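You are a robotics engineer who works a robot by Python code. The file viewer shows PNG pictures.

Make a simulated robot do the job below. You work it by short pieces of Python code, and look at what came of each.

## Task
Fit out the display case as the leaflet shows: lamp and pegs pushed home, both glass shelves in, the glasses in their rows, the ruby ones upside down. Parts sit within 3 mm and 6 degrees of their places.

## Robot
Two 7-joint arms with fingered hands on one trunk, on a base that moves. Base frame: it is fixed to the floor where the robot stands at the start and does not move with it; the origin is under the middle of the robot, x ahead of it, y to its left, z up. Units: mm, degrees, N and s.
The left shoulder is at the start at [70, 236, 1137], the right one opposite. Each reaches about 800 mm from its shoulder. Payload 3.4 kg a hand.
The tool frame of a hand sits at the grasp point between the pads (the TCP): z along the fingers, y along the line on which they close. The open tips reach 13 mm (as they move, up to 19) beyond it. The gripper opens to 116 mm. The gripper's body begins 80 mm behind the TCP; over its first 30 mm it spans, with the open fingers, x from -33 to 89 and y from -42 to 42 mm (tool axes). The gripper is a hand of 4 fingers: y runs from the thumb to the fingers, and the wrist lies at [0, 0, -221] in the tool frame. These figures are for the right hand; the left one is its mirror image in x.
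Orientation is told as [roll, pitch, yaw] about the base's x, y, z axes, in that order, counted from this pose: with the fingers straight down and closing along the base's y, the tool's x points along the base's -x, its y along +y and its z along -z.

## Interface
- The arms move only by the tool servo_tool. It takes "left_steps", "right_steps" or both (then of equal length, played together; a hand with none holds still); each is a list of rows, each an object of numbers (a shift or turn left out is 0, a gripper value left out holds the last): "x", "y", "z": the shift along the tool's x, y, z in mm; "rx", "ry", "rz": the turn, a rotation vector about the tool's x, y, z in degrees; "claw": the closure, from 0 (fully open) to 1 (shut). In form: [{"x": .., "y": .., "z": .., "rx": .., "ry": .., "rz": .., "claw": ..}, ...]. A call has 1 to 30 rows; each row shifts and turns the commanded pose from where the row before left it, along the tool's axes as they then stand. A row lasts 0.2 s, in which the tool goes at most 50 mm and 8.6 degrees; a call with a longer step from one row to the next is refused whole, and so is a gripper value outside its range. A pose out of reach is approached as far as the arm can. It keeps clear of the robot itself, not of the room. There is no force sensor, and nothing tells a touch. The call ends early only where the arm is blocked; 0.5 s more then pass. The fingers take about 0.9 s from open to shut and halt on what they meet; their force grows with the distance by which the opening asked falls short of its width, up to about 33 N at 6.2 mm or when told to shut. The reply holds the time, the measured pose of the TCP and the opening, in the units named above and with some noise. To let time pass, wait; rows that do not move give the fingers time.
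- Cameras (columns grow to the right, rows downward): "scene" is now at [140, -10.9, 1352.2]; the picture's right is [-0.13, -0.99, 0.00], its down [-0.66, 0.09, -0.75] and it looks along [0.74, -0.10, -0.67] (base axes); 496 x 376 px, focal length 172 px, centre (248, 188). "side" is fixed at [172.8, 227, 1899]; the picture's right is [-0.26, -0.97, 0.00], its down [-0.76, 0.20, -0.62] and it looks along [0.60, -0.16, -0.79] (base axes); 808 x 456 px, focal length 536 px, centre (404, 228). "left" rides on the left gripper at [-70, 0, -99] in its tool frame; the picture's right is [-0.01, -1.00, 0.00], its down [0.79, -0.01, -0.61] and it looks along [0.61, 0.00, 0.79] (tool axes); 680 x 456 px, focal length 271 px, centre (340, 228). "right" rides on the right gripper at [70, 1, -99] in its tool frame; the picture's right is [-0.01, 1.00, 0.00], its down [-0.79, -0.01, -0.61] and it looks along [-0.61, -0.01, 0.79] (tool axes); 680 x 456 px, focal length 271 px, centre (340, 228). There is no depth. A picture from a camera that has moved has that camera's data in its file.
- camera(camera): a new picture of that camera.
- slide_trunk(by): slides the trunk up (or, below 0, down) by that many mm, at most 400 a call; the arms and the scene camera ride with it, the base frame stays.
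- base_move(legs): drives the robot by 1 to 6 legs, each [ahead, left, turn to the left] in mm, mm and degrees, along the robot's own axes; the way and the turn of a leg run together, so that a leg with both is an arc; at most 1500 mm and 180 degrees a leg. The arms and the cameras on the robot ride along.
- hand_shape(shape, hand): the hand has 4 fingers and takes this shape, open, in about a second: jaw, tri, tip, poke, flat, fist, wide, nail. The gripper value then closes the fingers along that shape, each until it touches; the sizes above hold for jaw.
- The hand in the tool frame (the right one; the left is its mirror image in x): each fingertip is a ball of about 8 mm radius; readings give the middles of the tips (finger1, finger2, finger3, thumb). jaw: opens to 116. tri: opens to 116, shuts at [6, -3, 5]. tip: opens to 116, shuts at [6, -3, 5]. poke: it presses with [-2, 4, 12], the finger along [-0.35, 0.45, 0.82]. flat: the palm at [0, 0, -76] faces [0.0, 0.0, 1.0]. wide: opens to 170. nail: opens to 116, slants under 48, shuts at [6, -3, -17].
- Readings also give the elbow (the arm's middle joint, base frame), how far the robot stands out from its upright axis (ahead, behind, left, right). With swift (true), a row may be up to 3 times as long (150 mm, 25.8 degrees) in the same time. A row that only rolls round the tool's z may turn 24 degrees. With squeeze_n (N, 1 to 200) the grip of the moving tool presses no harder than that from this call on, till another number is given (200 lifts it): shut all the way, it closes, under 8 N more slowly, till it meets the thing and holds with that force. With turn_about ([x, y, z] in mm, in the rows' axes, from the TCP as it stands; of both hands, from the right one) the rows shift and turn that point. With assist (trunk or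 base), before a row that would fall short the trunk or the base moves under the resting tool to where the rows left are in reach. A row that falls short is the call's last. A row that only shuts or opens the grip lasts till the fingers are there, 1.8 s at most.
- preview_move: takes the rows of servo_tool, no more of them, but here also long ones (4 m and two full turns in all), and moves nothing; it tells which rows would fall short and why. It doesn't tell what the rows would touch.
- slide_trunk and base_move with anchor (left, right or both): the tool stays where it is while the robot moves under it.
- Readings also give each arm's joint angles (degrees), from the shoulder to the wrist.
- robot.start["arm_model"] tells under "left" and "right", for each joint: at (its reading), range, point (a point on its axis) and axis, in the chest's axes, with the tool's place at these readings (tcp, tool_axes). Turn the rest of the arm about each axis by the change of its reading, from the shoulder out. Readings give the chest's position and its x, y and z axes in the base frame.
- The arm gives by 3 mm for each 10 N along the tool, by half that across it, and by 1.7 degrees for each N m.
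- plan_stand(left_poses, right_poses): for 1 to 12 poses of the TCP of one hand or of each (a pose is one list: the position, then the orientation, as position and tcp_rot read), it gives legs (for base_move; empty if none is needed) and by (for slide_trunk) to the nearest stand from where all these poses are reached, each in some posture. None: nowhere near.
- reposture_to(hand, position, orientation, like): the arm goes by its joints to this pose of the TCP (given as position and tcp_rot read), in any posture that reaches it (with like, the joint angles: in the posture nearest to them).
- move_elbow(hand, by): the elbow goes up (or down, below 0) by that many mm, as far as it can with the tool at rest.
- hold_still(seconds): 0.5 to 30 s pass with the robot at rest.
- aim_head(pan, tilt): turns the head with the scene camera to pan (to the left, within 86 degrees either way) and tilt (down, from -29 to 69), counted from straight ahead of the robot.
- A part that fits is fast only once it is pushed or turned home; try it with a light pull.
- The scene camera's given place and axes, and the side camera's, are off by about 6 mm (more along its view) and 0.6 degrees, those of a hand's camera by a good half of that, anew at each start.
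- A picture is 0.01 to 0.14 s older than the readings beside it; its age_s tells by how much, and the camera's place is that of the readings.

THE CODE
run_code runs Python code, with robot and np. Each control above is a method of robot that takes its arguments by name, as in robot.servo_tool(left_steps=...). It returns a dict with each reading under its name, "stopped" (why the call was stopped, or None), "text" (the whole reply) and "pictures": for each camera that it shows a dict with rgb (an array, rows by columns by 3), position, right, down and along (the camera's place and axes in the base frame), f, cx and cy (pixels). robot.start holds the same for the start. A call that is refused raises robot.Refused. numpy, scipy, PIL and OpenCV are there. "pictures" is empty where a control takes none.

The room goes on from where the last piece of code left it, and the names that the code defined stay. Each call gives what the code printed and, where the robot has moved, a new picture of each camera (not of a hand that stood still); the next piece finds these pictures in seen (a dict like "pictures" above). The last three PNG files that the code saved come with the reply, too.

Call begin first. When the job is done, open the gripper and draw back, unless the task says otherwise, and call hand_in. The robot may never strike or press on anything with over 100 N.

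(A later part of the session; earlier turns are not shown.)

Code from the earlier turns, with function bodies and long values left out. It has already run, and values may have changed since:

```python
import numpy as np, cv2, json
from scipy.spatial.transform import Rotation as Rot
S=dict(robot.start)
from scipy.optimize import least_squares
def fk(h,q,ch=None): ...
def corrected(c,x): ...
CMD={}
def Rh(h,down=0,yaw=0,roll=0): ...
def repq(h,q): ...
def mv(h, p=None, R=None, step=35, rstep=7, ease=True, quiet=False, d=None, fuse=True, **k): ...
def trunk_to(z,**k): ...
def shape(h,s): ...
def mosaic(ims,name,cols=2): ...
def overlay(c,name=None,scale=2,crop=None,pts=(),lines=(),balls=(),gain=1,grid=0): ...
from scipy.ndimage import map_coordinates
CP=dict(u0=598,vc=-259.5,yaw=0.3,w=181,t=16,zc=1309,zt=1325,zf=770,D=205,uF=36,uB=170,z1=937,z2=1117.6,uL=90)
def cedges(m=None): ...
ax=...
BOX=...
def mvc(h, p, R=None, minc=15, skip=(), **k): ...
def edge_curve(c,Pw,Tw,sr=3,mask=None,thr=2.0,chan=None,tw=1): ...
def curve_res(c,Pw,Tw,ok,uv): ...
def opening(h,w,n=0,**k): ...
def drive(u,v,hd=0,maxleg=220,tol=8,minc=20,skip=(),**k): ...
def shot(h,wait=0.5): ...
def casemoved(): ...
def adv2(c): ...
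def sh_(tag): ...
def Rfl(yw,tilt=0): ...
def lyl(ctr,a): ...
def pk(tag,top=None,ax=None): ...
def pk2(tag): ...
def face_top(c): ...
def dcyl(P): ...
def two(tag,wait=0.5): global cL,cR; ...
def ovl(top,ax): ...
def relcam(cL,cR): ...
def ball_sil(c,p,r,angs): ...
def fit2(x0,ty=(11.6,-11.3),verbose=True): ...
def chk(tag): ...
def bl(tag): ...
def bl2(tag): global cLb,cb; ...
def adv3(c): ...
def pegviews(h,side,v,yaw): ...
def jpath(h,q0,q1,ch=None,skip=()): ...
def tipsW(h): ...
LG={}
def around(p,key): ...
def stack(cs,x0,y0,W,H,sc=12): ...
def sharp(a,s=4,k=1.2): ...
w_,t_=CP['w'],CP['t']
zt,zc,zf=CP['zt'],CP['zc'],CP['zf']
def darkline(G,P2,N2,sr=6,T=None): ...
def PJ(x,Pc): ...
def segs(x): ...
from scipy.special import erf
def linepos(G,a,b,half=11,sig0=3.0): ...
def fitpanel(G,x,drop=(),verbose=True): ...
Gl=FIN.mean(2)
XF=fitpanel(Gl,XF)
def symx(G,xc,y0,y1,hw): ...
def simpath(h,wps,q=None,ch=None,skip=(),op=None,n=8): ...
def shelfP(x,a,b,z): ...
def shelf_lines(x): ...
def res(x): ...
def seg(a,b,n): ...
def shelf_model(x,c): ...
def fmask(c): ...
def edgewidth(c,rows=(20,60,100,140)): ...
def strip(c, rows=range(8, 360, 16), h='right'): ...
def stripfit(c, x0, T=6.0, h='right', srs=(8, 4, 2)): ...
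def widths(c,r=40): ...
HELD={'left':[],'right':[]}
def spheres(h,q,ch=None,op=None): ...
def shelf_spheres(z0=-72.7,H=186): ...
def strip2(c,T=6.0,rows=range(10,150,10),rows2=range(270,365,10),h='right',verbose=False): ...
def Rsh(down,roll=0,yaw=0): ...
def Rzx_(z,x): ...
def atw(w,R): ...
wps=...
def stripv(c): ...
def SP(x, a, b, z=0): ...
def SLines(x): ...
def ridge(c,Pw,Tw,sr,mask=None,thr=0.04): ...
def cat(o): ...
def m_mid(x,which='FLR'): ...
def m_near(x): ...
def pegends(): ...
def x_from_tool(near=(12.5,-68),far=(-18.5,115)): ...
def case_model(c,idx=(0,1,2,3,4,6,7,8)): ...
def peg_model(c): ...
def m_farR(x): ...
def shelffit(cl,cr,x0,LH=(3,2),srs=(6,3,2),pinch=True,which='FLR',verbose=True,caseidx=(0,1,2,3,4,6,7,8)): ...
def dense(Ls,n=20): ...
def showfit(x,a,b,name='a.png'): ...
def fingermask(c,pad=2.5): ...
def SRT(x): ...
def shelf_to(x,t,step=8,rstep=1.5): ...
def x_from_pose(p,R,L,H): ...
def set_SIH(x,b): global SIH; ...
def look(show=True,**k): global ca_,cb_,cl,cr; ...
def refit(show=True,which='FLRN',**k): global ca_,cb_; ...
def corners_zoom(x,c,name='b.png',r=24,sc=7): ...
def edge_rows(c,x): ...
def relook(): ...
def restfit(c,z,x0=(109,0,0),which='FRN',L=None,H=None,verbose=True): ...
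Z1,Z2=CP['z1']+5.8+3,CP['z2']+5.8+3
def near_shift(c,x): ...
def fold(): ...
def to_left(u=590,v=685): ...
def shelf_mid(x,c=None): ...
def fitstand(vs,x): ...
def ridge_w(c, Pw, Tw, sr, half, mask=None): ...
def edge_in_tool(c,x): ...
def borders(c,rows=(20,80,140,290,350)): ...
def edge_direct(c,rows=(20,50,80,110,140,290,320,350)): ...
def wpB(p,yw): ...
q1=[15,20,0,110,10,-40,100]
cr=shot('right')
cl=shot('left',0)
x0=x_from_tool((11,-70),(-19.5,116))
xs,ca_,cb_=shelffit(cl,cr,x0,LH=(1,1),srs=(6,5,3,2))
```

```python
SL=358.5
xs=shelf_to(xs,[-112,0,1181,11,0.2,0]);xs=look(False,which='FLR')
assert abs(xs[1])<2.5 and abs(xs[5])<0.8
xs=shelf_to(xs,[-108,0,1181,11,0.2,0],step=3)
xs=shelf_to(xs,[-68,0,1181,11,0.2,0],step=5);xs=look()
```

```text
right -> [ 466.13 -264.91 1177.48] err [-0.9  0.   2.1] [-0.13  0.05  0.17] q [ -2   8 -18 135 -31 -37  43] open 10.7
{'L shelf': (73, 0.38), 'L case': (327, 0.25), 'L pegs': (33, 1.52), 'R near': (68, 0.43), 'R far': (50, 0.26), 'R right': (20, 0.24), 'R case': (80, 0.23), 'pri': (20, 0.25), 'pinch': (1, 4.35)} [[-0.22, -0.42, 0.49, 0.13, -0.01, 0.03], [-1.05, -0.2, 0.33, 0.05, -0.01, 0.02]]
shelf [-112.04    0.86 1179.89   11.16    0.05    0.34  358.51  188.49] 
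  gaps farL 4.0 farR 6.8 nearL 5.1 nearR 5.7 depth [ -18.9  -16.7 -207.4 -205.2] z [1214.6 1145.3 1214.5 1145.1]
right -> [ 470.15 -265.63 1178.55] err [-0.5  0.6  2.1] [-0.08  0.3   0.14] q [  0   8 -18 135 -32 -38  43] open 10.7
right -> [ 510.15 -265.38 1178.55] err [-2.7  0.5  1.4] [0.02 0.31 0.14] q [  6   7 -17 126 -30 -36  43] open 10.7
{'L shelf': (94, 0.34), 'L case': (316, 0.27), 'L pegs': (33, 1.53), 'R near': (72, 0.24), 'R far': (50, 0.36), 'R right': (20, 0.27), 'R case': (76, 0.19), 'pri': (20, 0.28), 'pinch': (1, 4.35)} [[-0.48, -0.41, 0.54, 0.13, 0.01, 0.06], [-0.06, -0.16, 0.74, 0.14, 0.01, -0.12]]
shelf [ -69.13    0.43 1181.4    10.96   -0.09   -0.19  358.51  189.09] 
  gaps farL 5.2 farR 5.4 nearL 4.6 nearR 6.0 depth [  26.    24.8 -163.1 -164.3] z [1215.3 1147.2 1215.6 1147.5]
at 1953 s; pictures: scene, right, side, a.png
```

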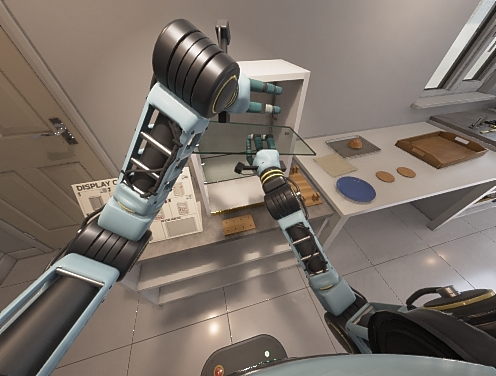

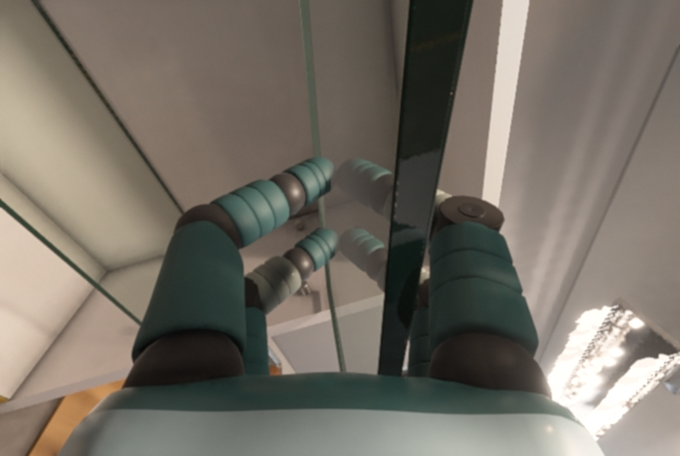

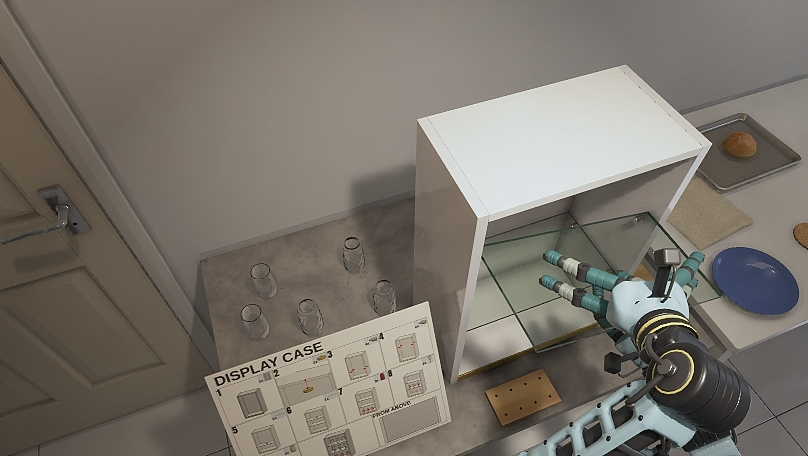

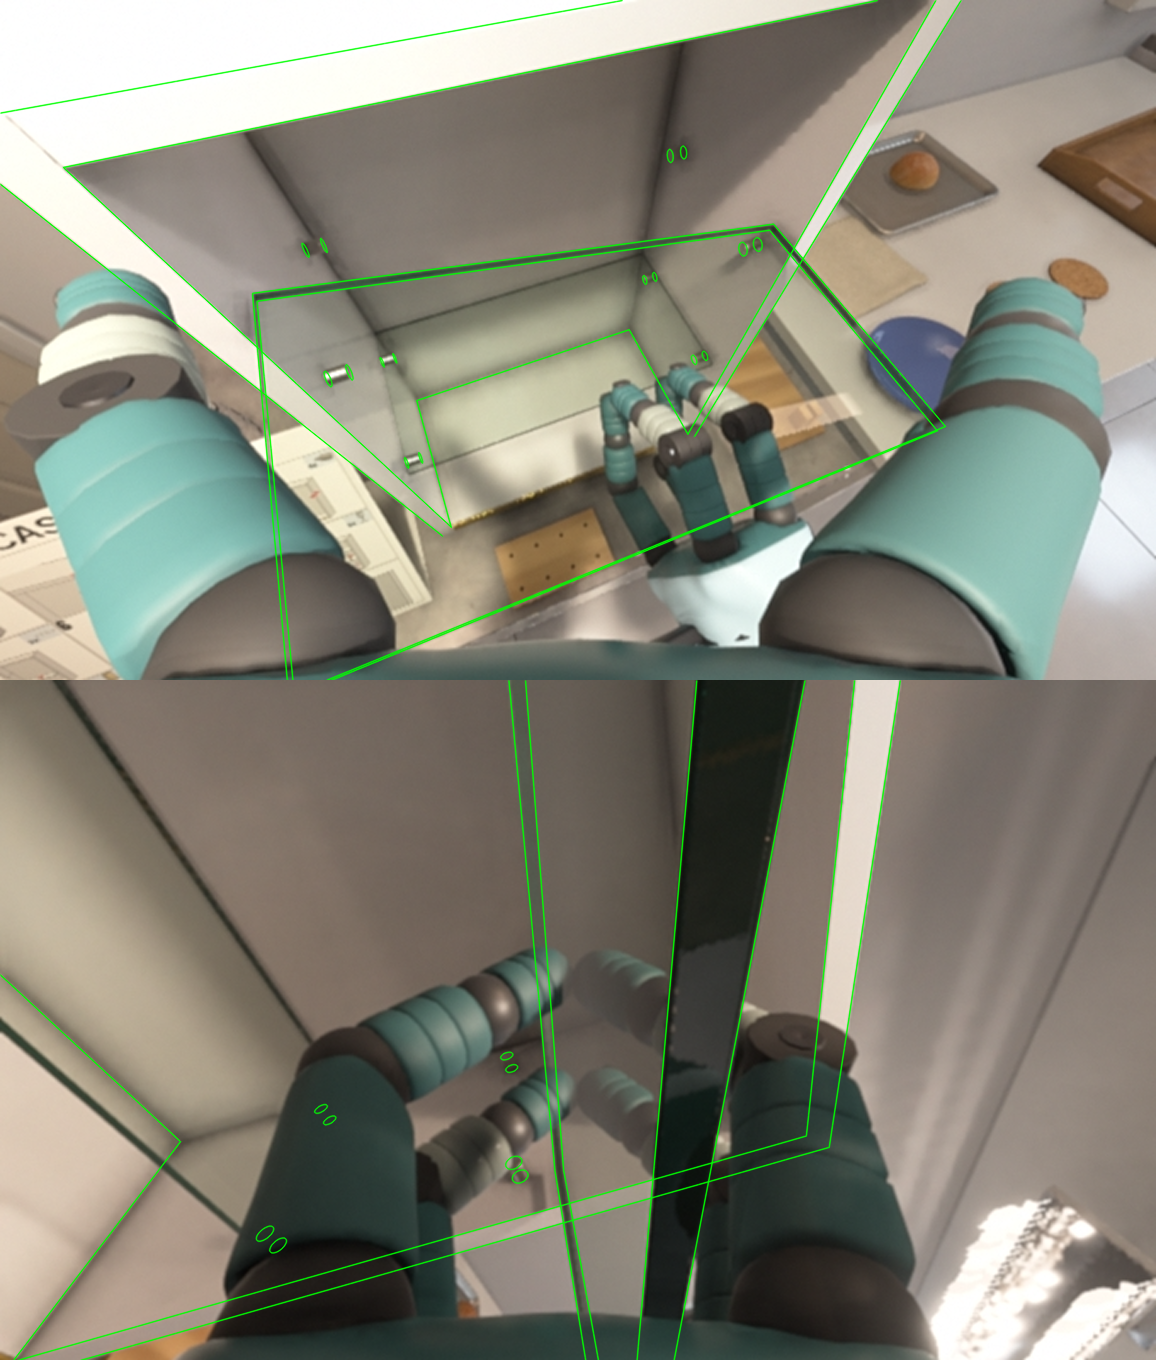

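```python
for dpt in(0,55,98):
    xs=shelf_to(xs,[xs[0]+2,0,1181,11,0.2,0],step=2,rstep=0.5)
    xs=shelf_to(xs,[dpt,0,1181,11,0.2,0],step=5);xs=look(dpt==98,which='FRN' if dpt>20 else 'FLRN');stripv(cr)
    if abs(xs[1])>2.5 or abs(xs[5])>0.8: break
corners_zoom(xs,ca_)
```

```text
right -> [ 512.18 -265.86 1178.05] err [-1.2  0.9  1.5] [ 0.11 -0.09 -0.2 ] q [  6   7 -16 126 -30 -35  44] open 10.6
right -> [ 579.31 -265.44 1178.05] err [-0.4 -1.3  1.2] [ 0.01 -0.09 -0.2 ] q [ 18   5 -16 110 -29 -31  46] open 10.6
{'L shelf': (145, 0.4), 'L case': (303, 0.31), 'L pegs': (30, 1.61), 'R near': (70, 0.52), 'R far': (50, 0.18), 'R right': (19, 0.27), 'R case': (40, 0.22), 'pri': (20, 0.55), 'pinch': (1, 2.06)} [[-0.68, -0.52, 0.63, 0.11, 0.02, 0.09], [-0.67, -0.17, 0.35, 0.06, 0.01, -0.11]]
shelf [   0.93   -0.33 1179.72   10.73    0.48   -0.23  358.52  189.78] 
  gaps farL 5.9 farR 4.4 nearL 5.1 nearR 5.2 depth [ 96.2  95.4 -93.5 -94.4] z [1213.9 1147.1 1212.3 1145.5]
1957.8 y@60 11.16 yaw -1.99 z@60 -67.60 slope 2.8 res 0.20
right -> [ 581.32 -265.17 1179.41] err [-1.4 -0.7  0.4] [-0.28  0.12 -0.02] q [ 19   6 -16 110 -28 -32  45] open 10.6
right -> [ 633.39 -264.84 1179.41] err [-2.2  1.3  2. ] [ 0.13 -0.06 -0.07] q [ 28   3 -14  96 -28 -26  46] open 10.6
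{'L shelf': (115, 0.4), 'L case': (304, 0.29), 'L pegs': (25, 1.72), 'R near': (67, 0.37), 'R far': (50, 0.42), 'R right': (20, 3.2), 'R case': (12, 0.32), 'pri': (20, 0.15), 'pinch': (1, 1.54)} [[-0.25, -0.48, 0.43, 0.11, -0.01, 0.06], [-0.05, -1.0, -0.18, -0.01, -0.0, -0.12]]
shelf [  54.26    0.63 1182.24   11.24    0.23    0.42  358.5   189.62] 
  gaps farL 4.1 farR 6.8 nearL 5.5 nearR 5.4 depth [147.6 150.5 -42.  -39.1] z [1217.6 1147.7 1216.8 1146.9]
1963.4 y@60 11.33 yaw -1.56 z@60 -66.91 slope 4.1 res 0.23
right -> [ 635.35 -265.34 1178.2 ] err [-1.7  1.   2.6] [ 0.17 -0.09  0.05] q [ 28   3 -14  96 -29 -26  46] open 10.6
right -> [ 677.09 -265.08 1178.2 ] err [-0.  1.  2.] [-0.14 -0.01 -0.03] q [ 35   0 -12  83 -32 -21  48] open 10.6
{'L shelf': (99, 0.46), 'L case': (304, 0.3), 'L pegs': (27, 1.46), 'R near': (71, 0.48), 'R far': (36, 0.62), 'R right': (17, 0.42), 'pri': (20, 0.31), 'pinch': (1, 0.85)} [[-0.08, -0.34, 0.36, 0.14, -0.03, 0.03], [-3.76, -0.29, 0.73, 1.85, 1.01, 0.01]]
shelf [ 100.42   -2.58 1180.01   10.94    1.42   -0.25  358.5   188.49] 
  gaps farL 8.3 farR 2.3 nearL 7.4 nearR 3.1 depth [194.6 194.7   6.1   6.3] z [1216.3 1148.3 1211.7 1143.7]
1967.3 y@60 11.01 yaw -1.94 z@60 -68.94 slope 1.5 res 0.22
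at 1967 s; pictures: scene, right, side, a.png, b.png
```

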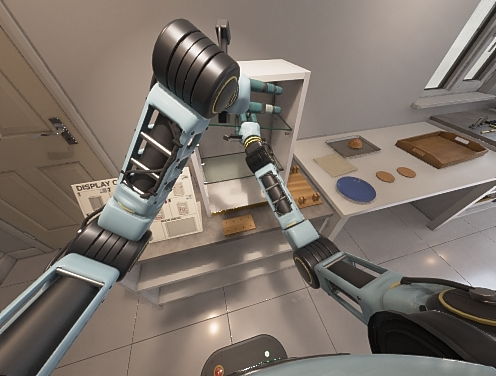

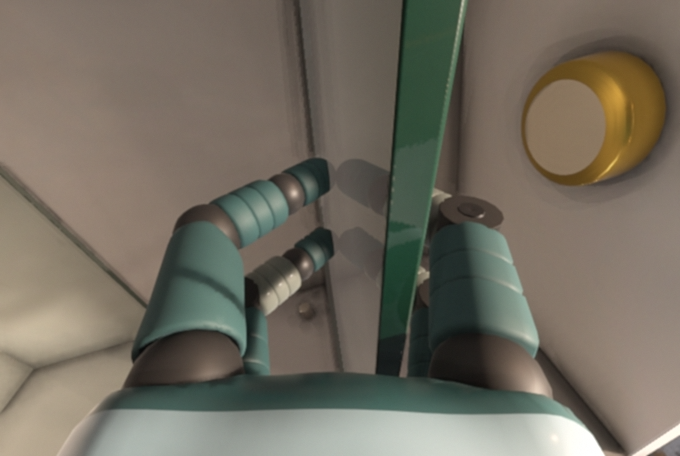

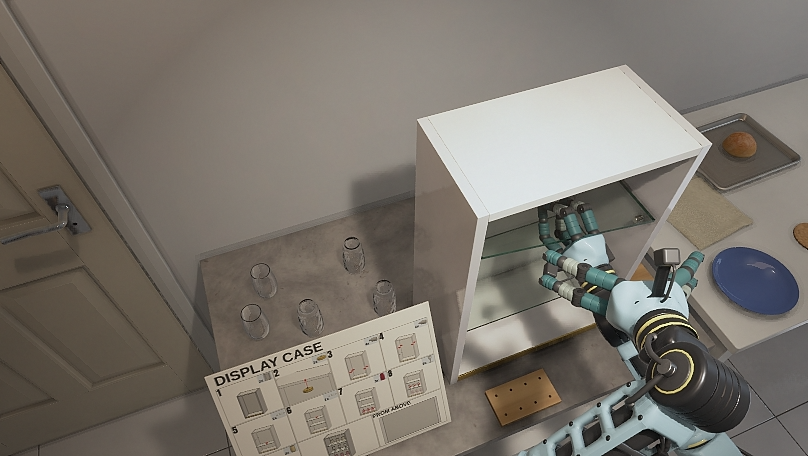

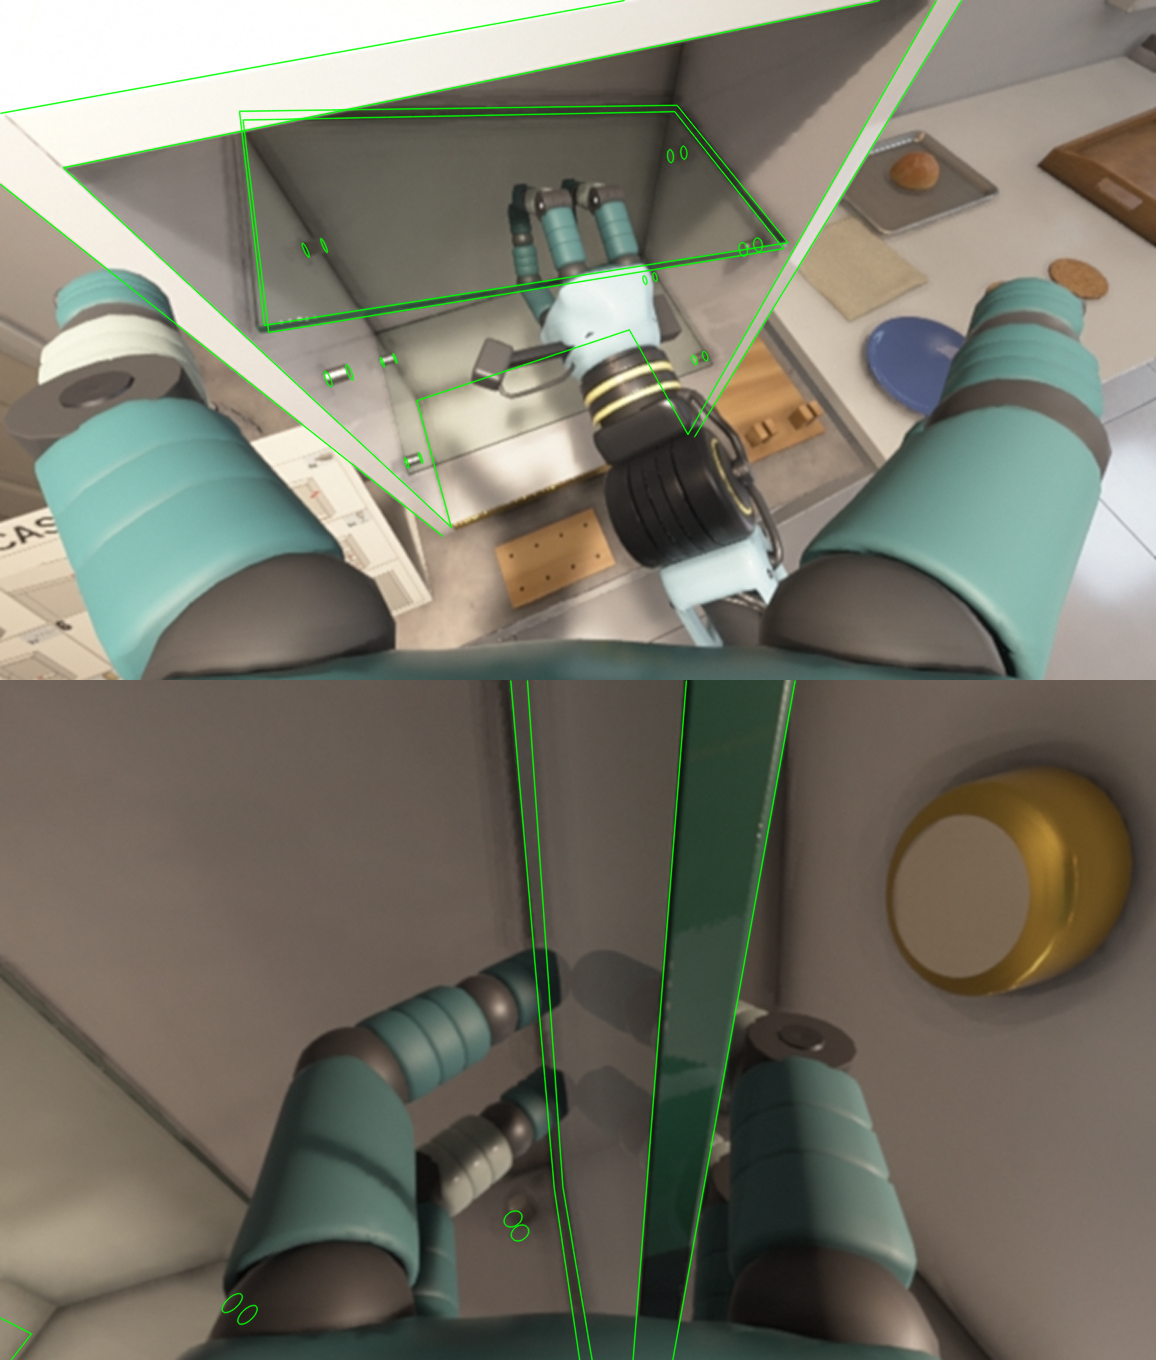

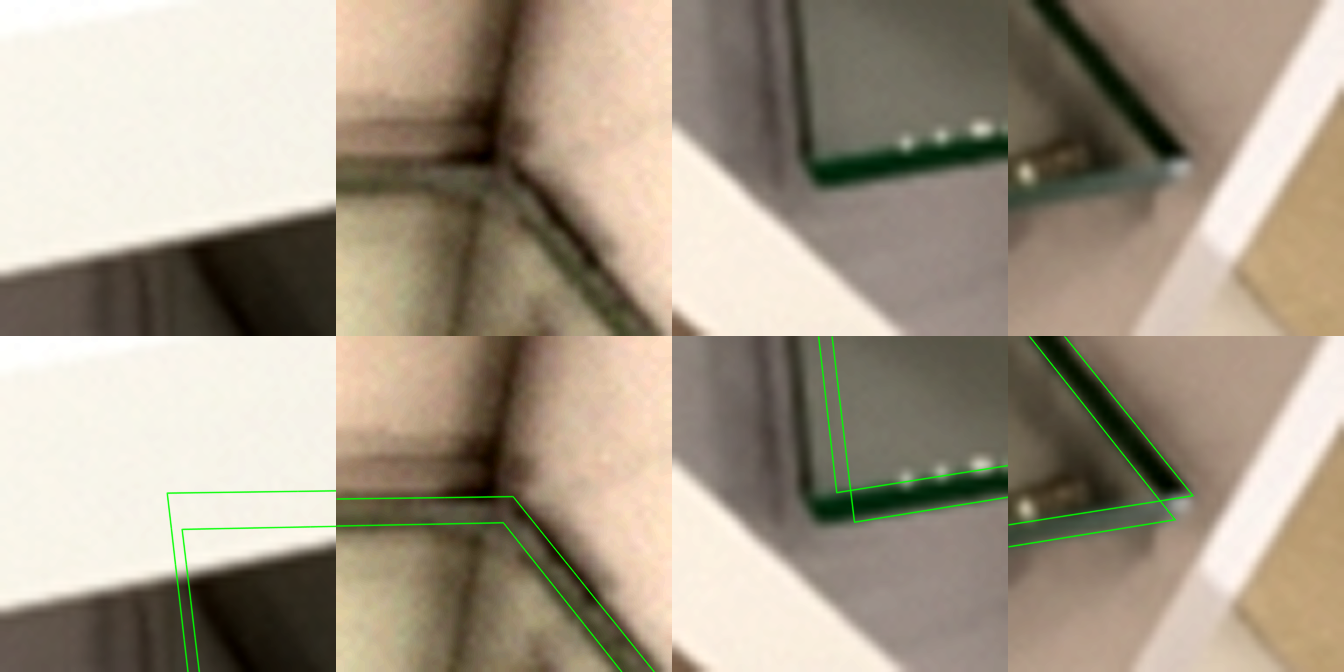

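```python
def leftfit(c,x0,which='FLRN',sig=(8,5,1.5,0.3,0.3,1.5),srs=(3,2,1.5)):
    m=fingermask(c,4);y=np.r_[x0[:6],np.zeros(6)];X=lambda y:np.r_[y[:6],SL,189.3]
    for sr in srs:
        a=corrected(c,y[6:]);P,T=m_mid(X(y),which);ok,uv=ridge(a,P,T,sr,m)
        d=P-a['position'];f0=(CP['u0']-a['position'][0])/d[:,0];ok&=(a['position'][2]+d[:,2]*np.minimum(f0,1))<zc-3
        it=[(lambda x:m_mid(x,which),(ok,uv),0.3)]
        cm=case_model(a);it.append((lambda x,cm=cm:cm,edge_curve(a,*cm,sr=3,mask=m,thr=4),0.6))
        s=least_squares(lambda y:np.concatenate([curve_res(corrected(c,y[6:]),*f(X(y)),*E)/sg for f,E,sg in it]+[y[6:]/[1,1,1,.12,.12,.12]*2,2*(y[:6]-x0[:6])/sig]),y,loss='soft_l1',x_scale='jac');y=s.x
    x=X(y);cor=[np.array(x[:3])+Rot.from_euler('ZYX',[x[5],-x[4],x[3]],degrees=True).apply([a*x[7]/2,b*x[6]/2,0]) for a,b in[(1,1),(1,-1),(-1,1),(-1,-1)]]
    print('shelf',x.round(2),int(ok.sum()),'\n  gaps farL %.1f farR %.1f nearL %.1f nearR %.1f'%tuple(w_-abs(c[1]) for c in cor),'depth',np.round([c[0] for c in cor],1),'z',np.round([c[2] for c in cor],1))
    return x,corrected(c,y[6:])
xs,a=leftfit(cl,np.array([98,0.5,1181.5,11,0.2,0]))
xs=shelf_to(xs,[98,0,1181,11,0.2,0],step=2,rstep=0.5)
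xs=shelf_to(xs,[98,0,1159,5,0.2,0],step=3,rstep=0.7);xs,a=leftfit(shot('left'),xs);corners_zoom(xs,a)
```

```text
shelf [  97.6     1.3  1183.44   10.97    0.8    -0.07  358.5   189.3 ] 106 
  gaps farL 4.1 farR 6.5 nearL 3.9 nearR 6.7 depth [192.  192.5   2.7   3.2] z [1218.9 1150.6 1216.2 1148. ]
right -> [ 677.46 -266.4  1175.94] err [-0.1  0.9  3. ] [-0.09 -0.01  0.03] q [ 36   0 -12  83 -31 -21  47] open 10.6
right -> [ 677.46 -266.88 1154.68] err [-0.8 -1.5  2.9] [-0.08 -0.14 -0.12] q [ 34   2 -13  81 -34 -18  46] open 10.6
shelf [  98.64   -1.68 1158.43    5.04    0.29    0.34  358.5   189.3 ] 135 
  gaps farL 3.8 farR 1.6 nearL 5.0 nearR 0.5 depth [192.2 194.4   2.9   5.1] z [1174.7 1143.2 1173.7 1142.2]
at 1972 s; pictures: scene, right, side, b.png
```

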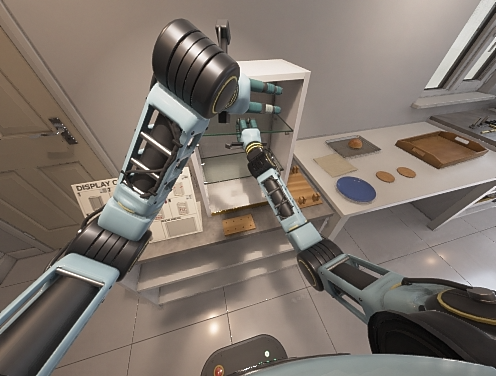

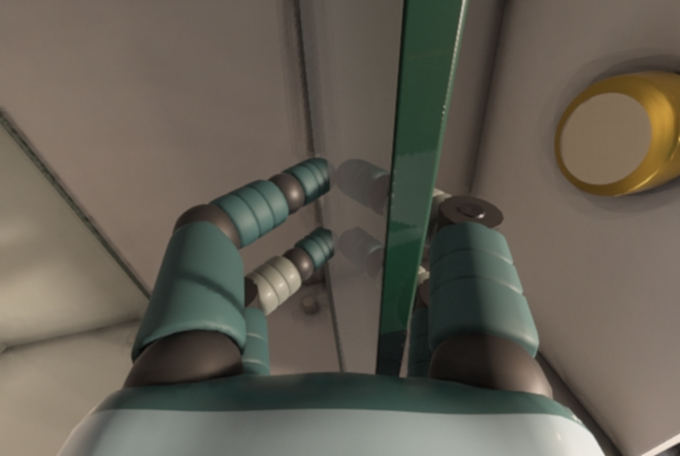

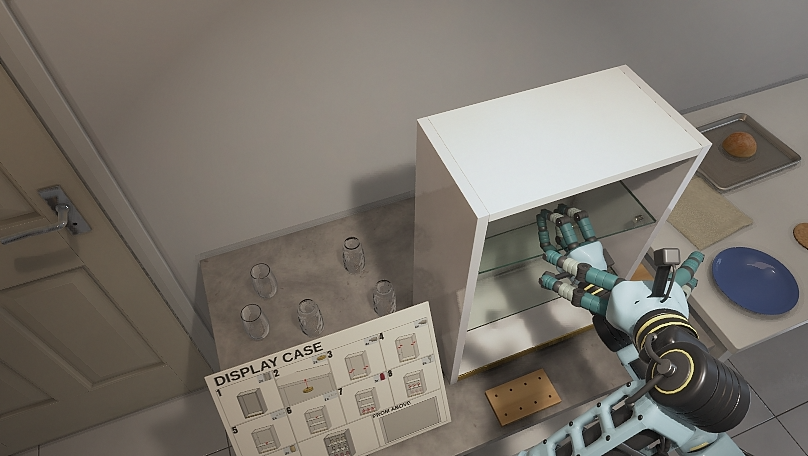

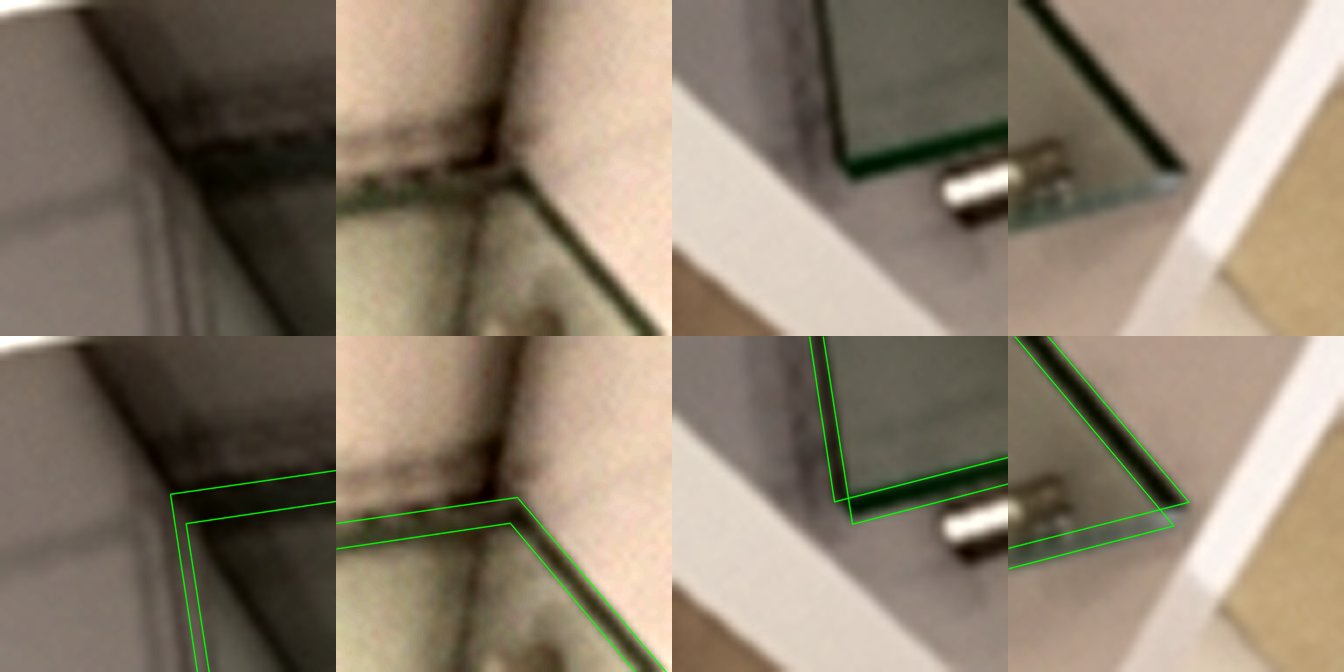

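```python
xs=shelf_to(xs,[98.6,0,1158,5,0.2,0.05],step=2,rstep=0.5)
xs=shelf_to(xs,[99,0,1140,0,0.2,0],step=3,rstep=0.7)
xs=shelf_to(xs,[107.5,0,1135,0,0.1,0],step=3,rstep=0.7);xs,a=leftfit(shot('left'),xs);corners_zoom(xs,a)
```

```text
right -> [ 677.37 -265.11 1154.28] err [ 0.2 -0.8  1.7] [-0.04 -0.23  0.16] q [ 34   1 -13  81 -34 -18  46] open 10.6
right -> [ 677.77 -265.39 1136.77] err [0.1 0.2 2.5] [ 0.05 -0.29  0.06] q [ 33   1 -12  80 -38 -15  44] open 10.6
right -> [ 686.26 -265.34 1131.81] err [0.1 1.2 1.9] [ 0.04 -0.09  0.07] q [ 34   0 -11  76 -39 -14  44] open 10.6
shelf [ 108.47   -0.69 1133.86   -0.17    0.08   -0.15  358.5   189.3 ] 135 
  gaps farL 3.0 farR 1.1 nearL 2.5 nearR 1.6 depth [203.6 202.7  14.3  13.4] z [1133.5 1134.5 1133.2 1134.2]
at 1977 s; pictures: scene, right, side, b.png
```

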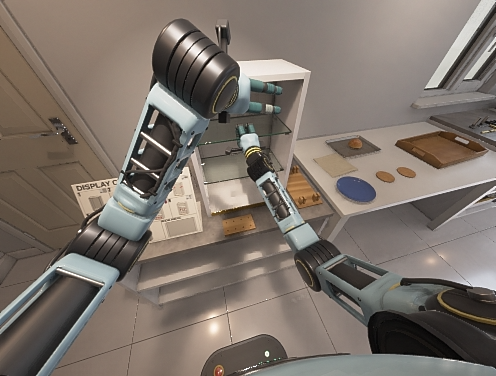

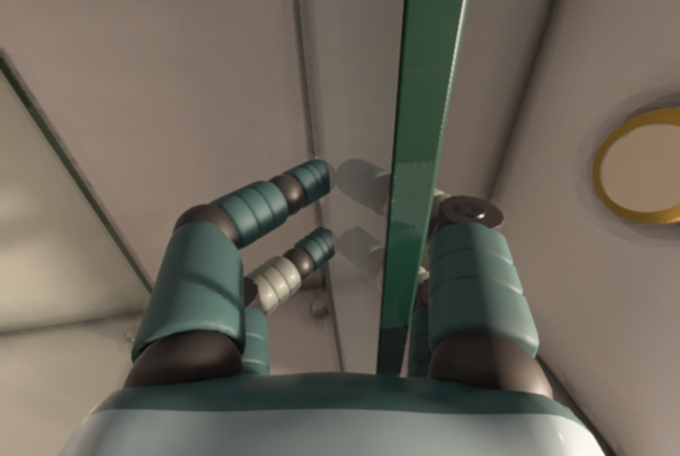

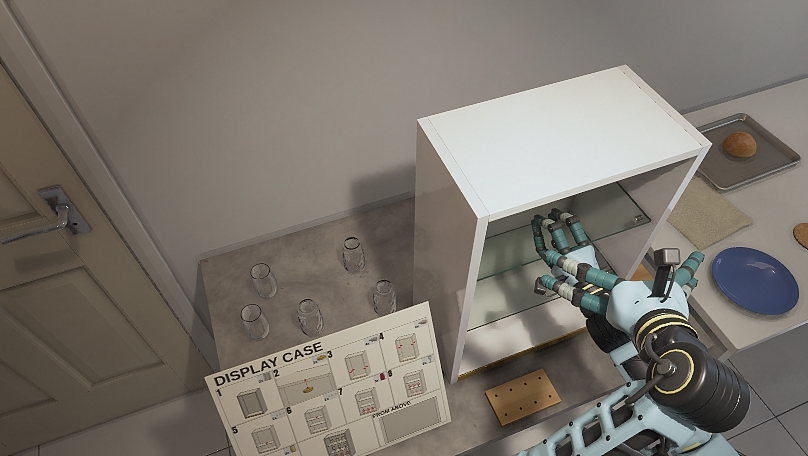

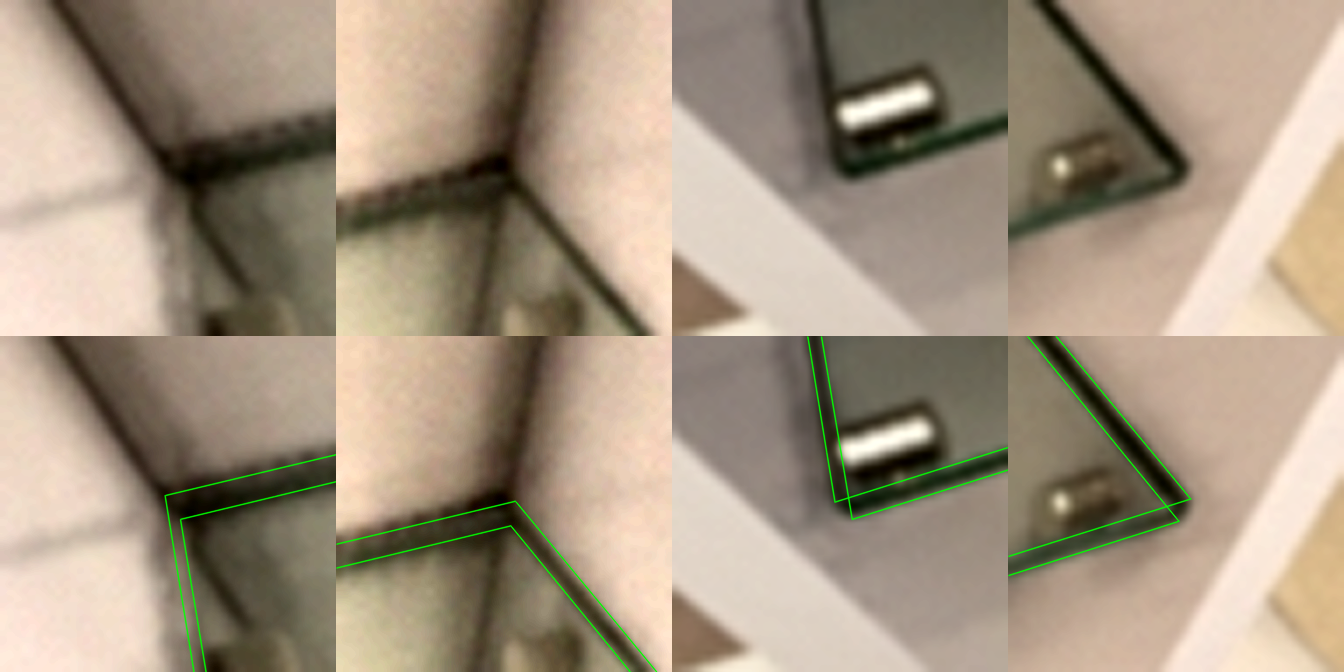

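```python
xs=shelf_to(xs,[108.5,0,1131.5,0,0.1,0],step=2,rstep=0.3)
cfix=a;xr=np.array([108.5,0,Z2,0,0,0,SL,189.3]);prev=None
for i in range(6):
    n_=near_shift(relook(),xr);print(CMD['right'][0].round(1),n_)
    if prev is not None and i>=2 and abs(n_-prev).max()<0.45:break
    prev=n_;mv('right',d=[0,0,-1.7],step=2,quiet=True)
mv('right',d=[0,0,1.2],step=2,quiet=True)
xs,a=restfit(shot('left'),Z2,which='FLRN')
```

```text
right -> [ 686.3  -264.69 1129.43] err [0.7 2.3 2.8] [-0.12 -0.07 -0.08] q [ 34  -1 -11  76 -40 -13  44] open 10.6
[ 686.3 -264.7 1129.4] [4.38 3.39]
[ 686.3 -264.7 1127.7] [2.04 1.6 ]
[ 686.3 -264.7 1126. ] [0.6  0.24]
[ 686.3 -264.7 1124.3] [0.86 0.48]
rest fit: near 14.0 far 205.5 lateral 1.1 yaw -0.42 H 191.5 [-1.5  -0.72  0.87  0.06  0.08  0.19]
at 1982 s; pictures: scene, right, side
```

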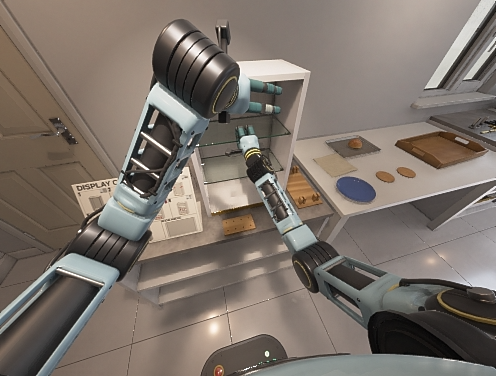

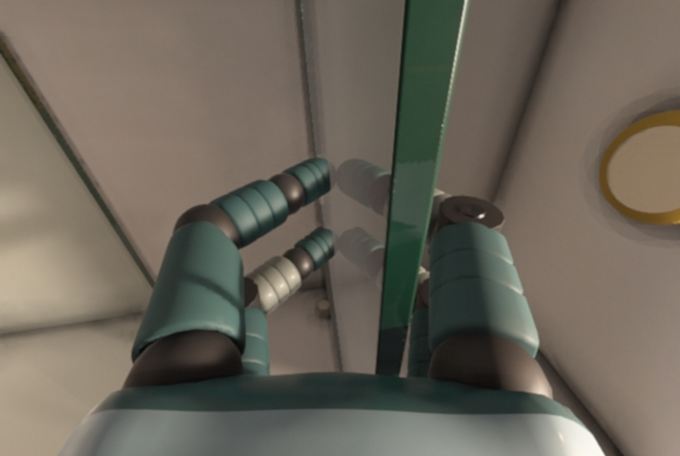

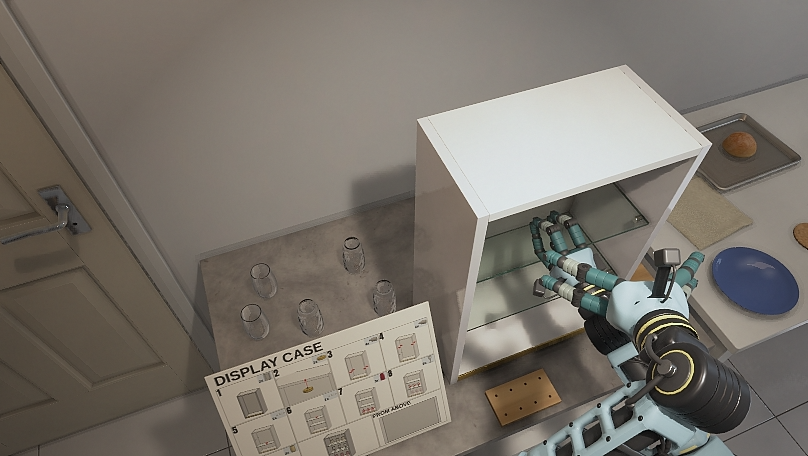

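```python
hist=[]
mv('right',d=[1,-0.6,0],step=2,quiet=True)
for i in range(7):
    n_=near_shift(relook(),xr);hist.append(n_.mean());print(CMD['right'][0].round(1),n_)
    if len(hist)>=3 and hist[-1]-hist[-3]<0.5:break
    mv('right',d=[1.1,0,0],step=2,quiet=True)
touch=hist[-1];print(casemoved())
mv('right',d=[-3.2,0,-0.5],step=2,quiet=True)
for i in range(5):
    n_=near_shift(relook(),xr);print(CMD['right'][0].round(1),n_)
    if touch-n_.mean()>1.1:break
    mv('right',d=[-0.7,0,0],step=2,quiet=True)
```

```text
[ 687.3 -265.3 1125.5] [1.49 1.01]
[ 688.4 -265.3 1125.5] [2.37 1.89]
[ 689.5 -265.3 1125.5] [4.82 3.97]
[ 690.6 -265.3 1125.5] [5.01 4.77]
[ 691.7 -265.3 1125.5] [5.31 5.18]
[ 692.8 -265.3 1125.5] [5.78 5.6 ]
[ 693.9 -265.3 1125.5] [5.56 5.5 ]
[[0.0, 0.0], [0.0, 0.0], [0.0, 0.0], [0.0, 0.0]]
[ 690.7 -265.3 1125. ] [5.09 4.82]
[ 690.  -265.3 1125. ] [4.76 3.69]
at 1993 s; pictures: scene, right, side
```

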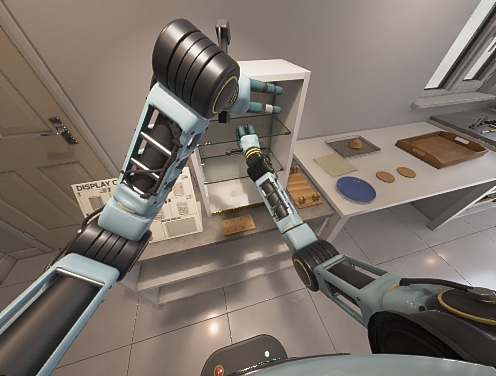

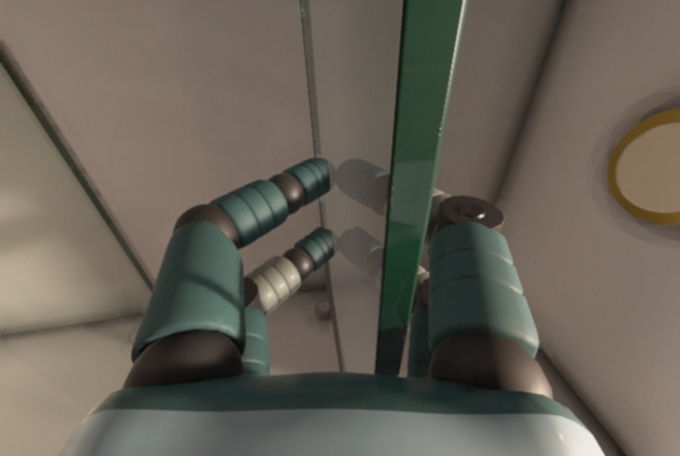

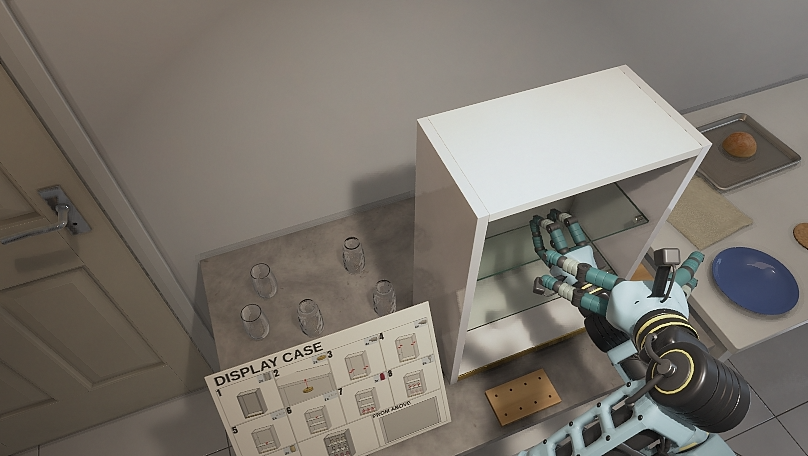

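```python
mv('right',d=[-0.3,0,0],step=2,quiet=True)
opening('right',22);print(near_shift(relook(),xr));opening('right',40)
p,R=CMD['right'];mv('right',p+[0,0,0.5],Rot.from_euler('y',6,degrees=True).as_matrix()@R,step=3,rstep=1.5)
print(near_shift(relook(),xr));HELD['right']=[]
mv('right',d=[-60,0,0],step=10);mv('right',d=[-110,0,0],step=25)
print(near_shift(relook(),xr),touch,casemoved())
xS2,a=restfit(shot('left'),Z2,x0=(111.5,0,0),which='FLRN');corners_zoom(xS2,a)
BOX['shelf2']=(613,804,-441,-79,1123.5,1130.2);BOX['lamp']=(668,710,-281,-239,1290,1311)
```

```text
right opening 22.0 [[19.2, 19.4, 3.4], [-19.2, 18.6, 4.7], [-19.5, -19.0, 3.2], [18.3, -18.2, 4.8]]
[4.99 4.06]
right opening 39.6 [[18.7, 28.4, 3.7], [-19.0, 27.3, 4.9], [-19.1, -27.8, 4.1], [19.4, -28.2, 5.1]]
right -> [ 689.7  -265.29 1125.53] err [-0.1 -0.4  1.7] [-0.15 -0.27  0.19] q [ 37   7 -20  77 -28 -23  45] open 40.0
[4.95 3.96]
right -> [ 629.7  -265.29 1125.53] err [-1.1 -0.2  1.9] [-0.15 -0.27  0.19] q [ 26  11 -20  96 -26 -30  42] open 40.0
right -> [ 519.7  -265.29 1125.53] err [-1.  -0.3  2. ] [-0.15 -0.27  0.19] q [  7  16 -20 122 -28 -38  41] open 40.0
[4.91 4.02] 5.529999999999999 [[0.0, 0.0], [0.0, 0.0], [0.0, 0.0], [0.0, 0.0]]
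rest fit: near 17.8 far 206.6 lateral -1.4 yaw -0.28 H 188.8 [-1.31 -1.11 -0.35  0.17  0.    0.06]
at 2003 s; pictures: scene, right, side, b.png
```

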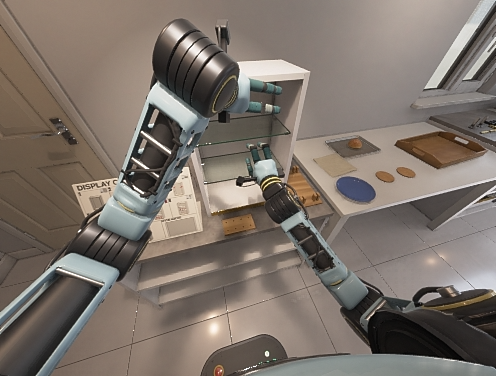

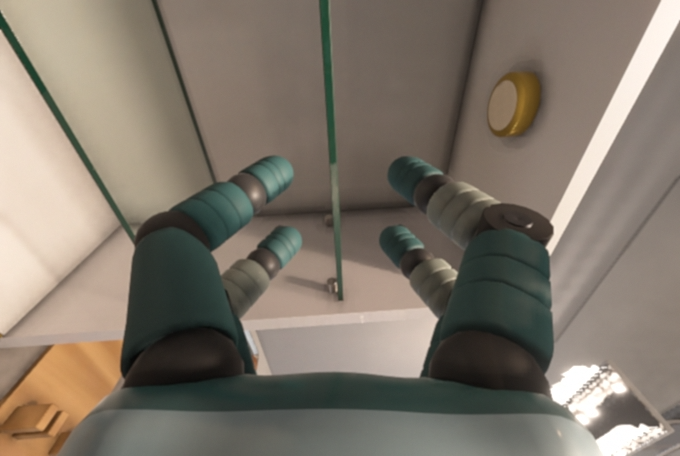

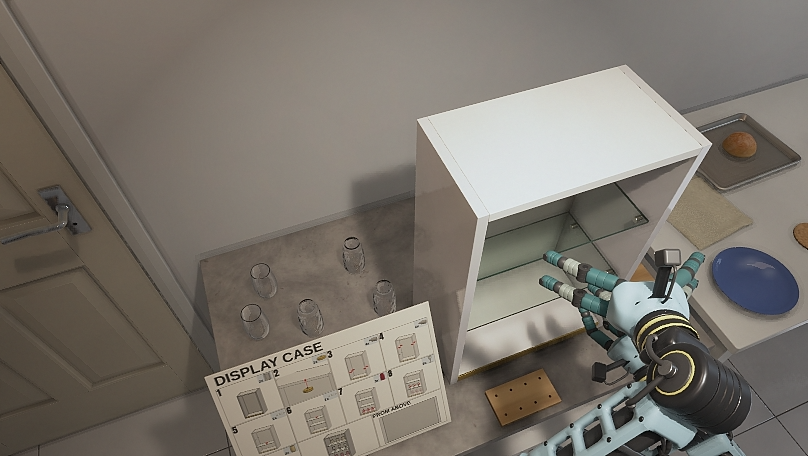

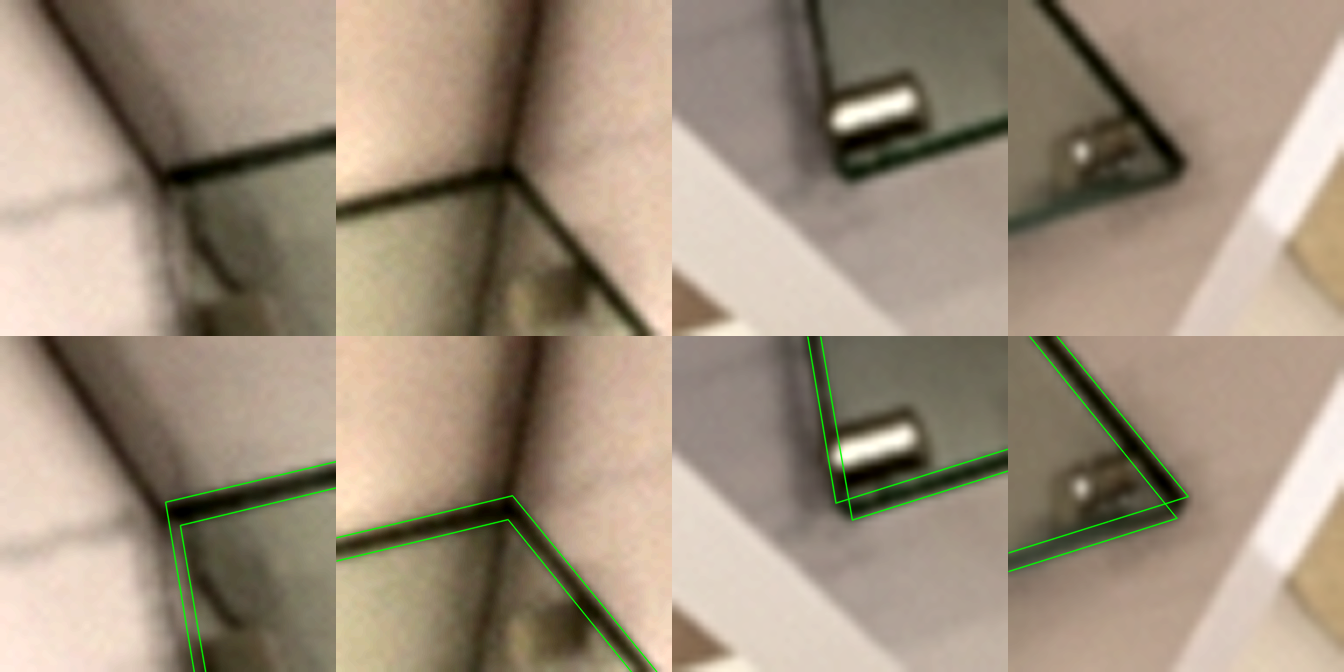

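```python
def twoline(G,a,b,sep,half=16):
    t=(b-a)/np.linalg.norm(b-a);n=np.array([-t[1],t[0]]);k=np.arange(-half,half+.1,.5)
    Q=np.linspace(a,b,200)[:,None]+k[None,:,None]*n;pr=map_coordinates(G,[Q[...,1],Q[...,0]],order=1,mode='nearest').mean(0)
    def f(y,full=False):
        s0,sg=y[:2];sp=y[2] if len(y)>2 else sep
        A=np.c_[np.ones_like(k),erf((k-s0+sp/2)/sg/1.414),erf((k-s0-sp/2)/sg/1.414),np.exp(-(k-s0+sp/2)**2/2/sg**2)+np.exp(-(k-s0-sp/2)**2/2/sg**2)];co=np.linalg.lstsq(A,pr,rcond=None)[0]
        return (co,A@co-pr) if full else A@co-pr
    return k,pr,f
import matplotlib;matplotlib.use('Agg');import matplotlib.pyplot as plt
fig,ax=plt.subplots(2,2,figsize=(12,8))
for j,(nm,nb) in enumerate((('shf1','shb1'),('shf2','shb2'))):
    P2=PJ(XF,np.array(segs(XF)[nm]));k,pr,f=twoline(Gl,P2[0],P2[1],7.9);ax[0,j].plot(k,pr);ax[0,j].grid()
    sgb=(4.6,3.7)[j]
    for s_ in(-3,-2,-1,0,1,2,3):
        co,r=f([s_,sgb],True);print(nm,s_,co.round(1),round(r.std(),2))
    P2=PJ(XF,np.array(segs(XF)[nb]));k,pr,f=twoline(Gl,P2[0],P2[1],7.9);ax[1,j].plot(k,pr);ax[1,j].grid()
plt.savefig('a.png')
```

```text
Traceback (most recent call last):
  File "code272", line 9, in <module>
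    import matplotlib;matplotlib.use('Agg');import matplotlib.pyplot as plt
    ^^^^^^^^^^^^^^^^^
ModuleNotFoundError: No module named 'matplotlib'
at 2003 s; pictures: none, as the robot has not moved
```

```python
for j,(nm,nb) in enumerate((('shf1','shb1'),('shf2','shb2'))):
    P2=PJ(XF,np.array(segs(XF)[nm]));k,pr,f=twoline(Gl,P2[0],P2[1],7.9);print(nm,pr[::4].round())
    sgb=(4.6,3.7)[j]
    for s_ in(-2,-1,0,1,2,3):
        co,r=f([s_,sgb],True);print('  ',s_,co.round(1),round(r.std(),2))
    P2=PJ(XF,np.array(segs(XF)[nb]));k,pr,f=twoline(Gl,P2[0],P2[1],7.9);print(nb,pr[::4].round())
P6=stack(LG[6],125,130,70,78,sc=14);P5=stack(LG[5],25,130,70,78,sc=14)
mosaic([sharp(P5),sharp(P6)],'a.png')
```

```text
shf1 [196. 198. 198. 192. 181. 165. 146. 128. 116. 112. 114. 122. 131. 139. 144. 146. 148.]
   -2 [177.8 -32.   -4.6 -23. ] 7.01
   -1 [174.9 -52.4  19.8  -7. ] 4.83
   0 [173.7 -61.7  33.   -0.4] 2.13
   1 [174.4 -57.9  33.4  -4.6] 1.46
   2 [177.  -40.6  20.9 -20. ] 4.1
   3 [181.9 -10.8  -2.9 -45.6] 6.31
shb1 [139. 140. 139. 137. 132. 127. 122. 121. 125. 135. 150. 164. 174. 180. 182. 182. 181.]
shf2 [201. 203. 203. 200. 191. 173. 149. 126. 111. 108. 117. 130. 142. 148. 150. 152. 152.]
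   -2 [180.4 -44.4   9.  -13.7] 9.34
   -1 [178.4 -58.1  26.6  -1.1] 5.97
   0 [177.7 -63.6  36.1   3.2] 1.88
   1 [178.2 -59.7  36.4  -1.8] 2.76
   2 [180.1 -46.4  27.8 -16. ] 6.84
   3 [183.7 -24.5  11.7 -38.7] 10.16
shb2 [148. 149. 150. 150. 147. 141. 132. 124. 125. 138. 158. 174. 184. 187. 187. 186. 184.]
at 2003 s; pictures: a.png
```

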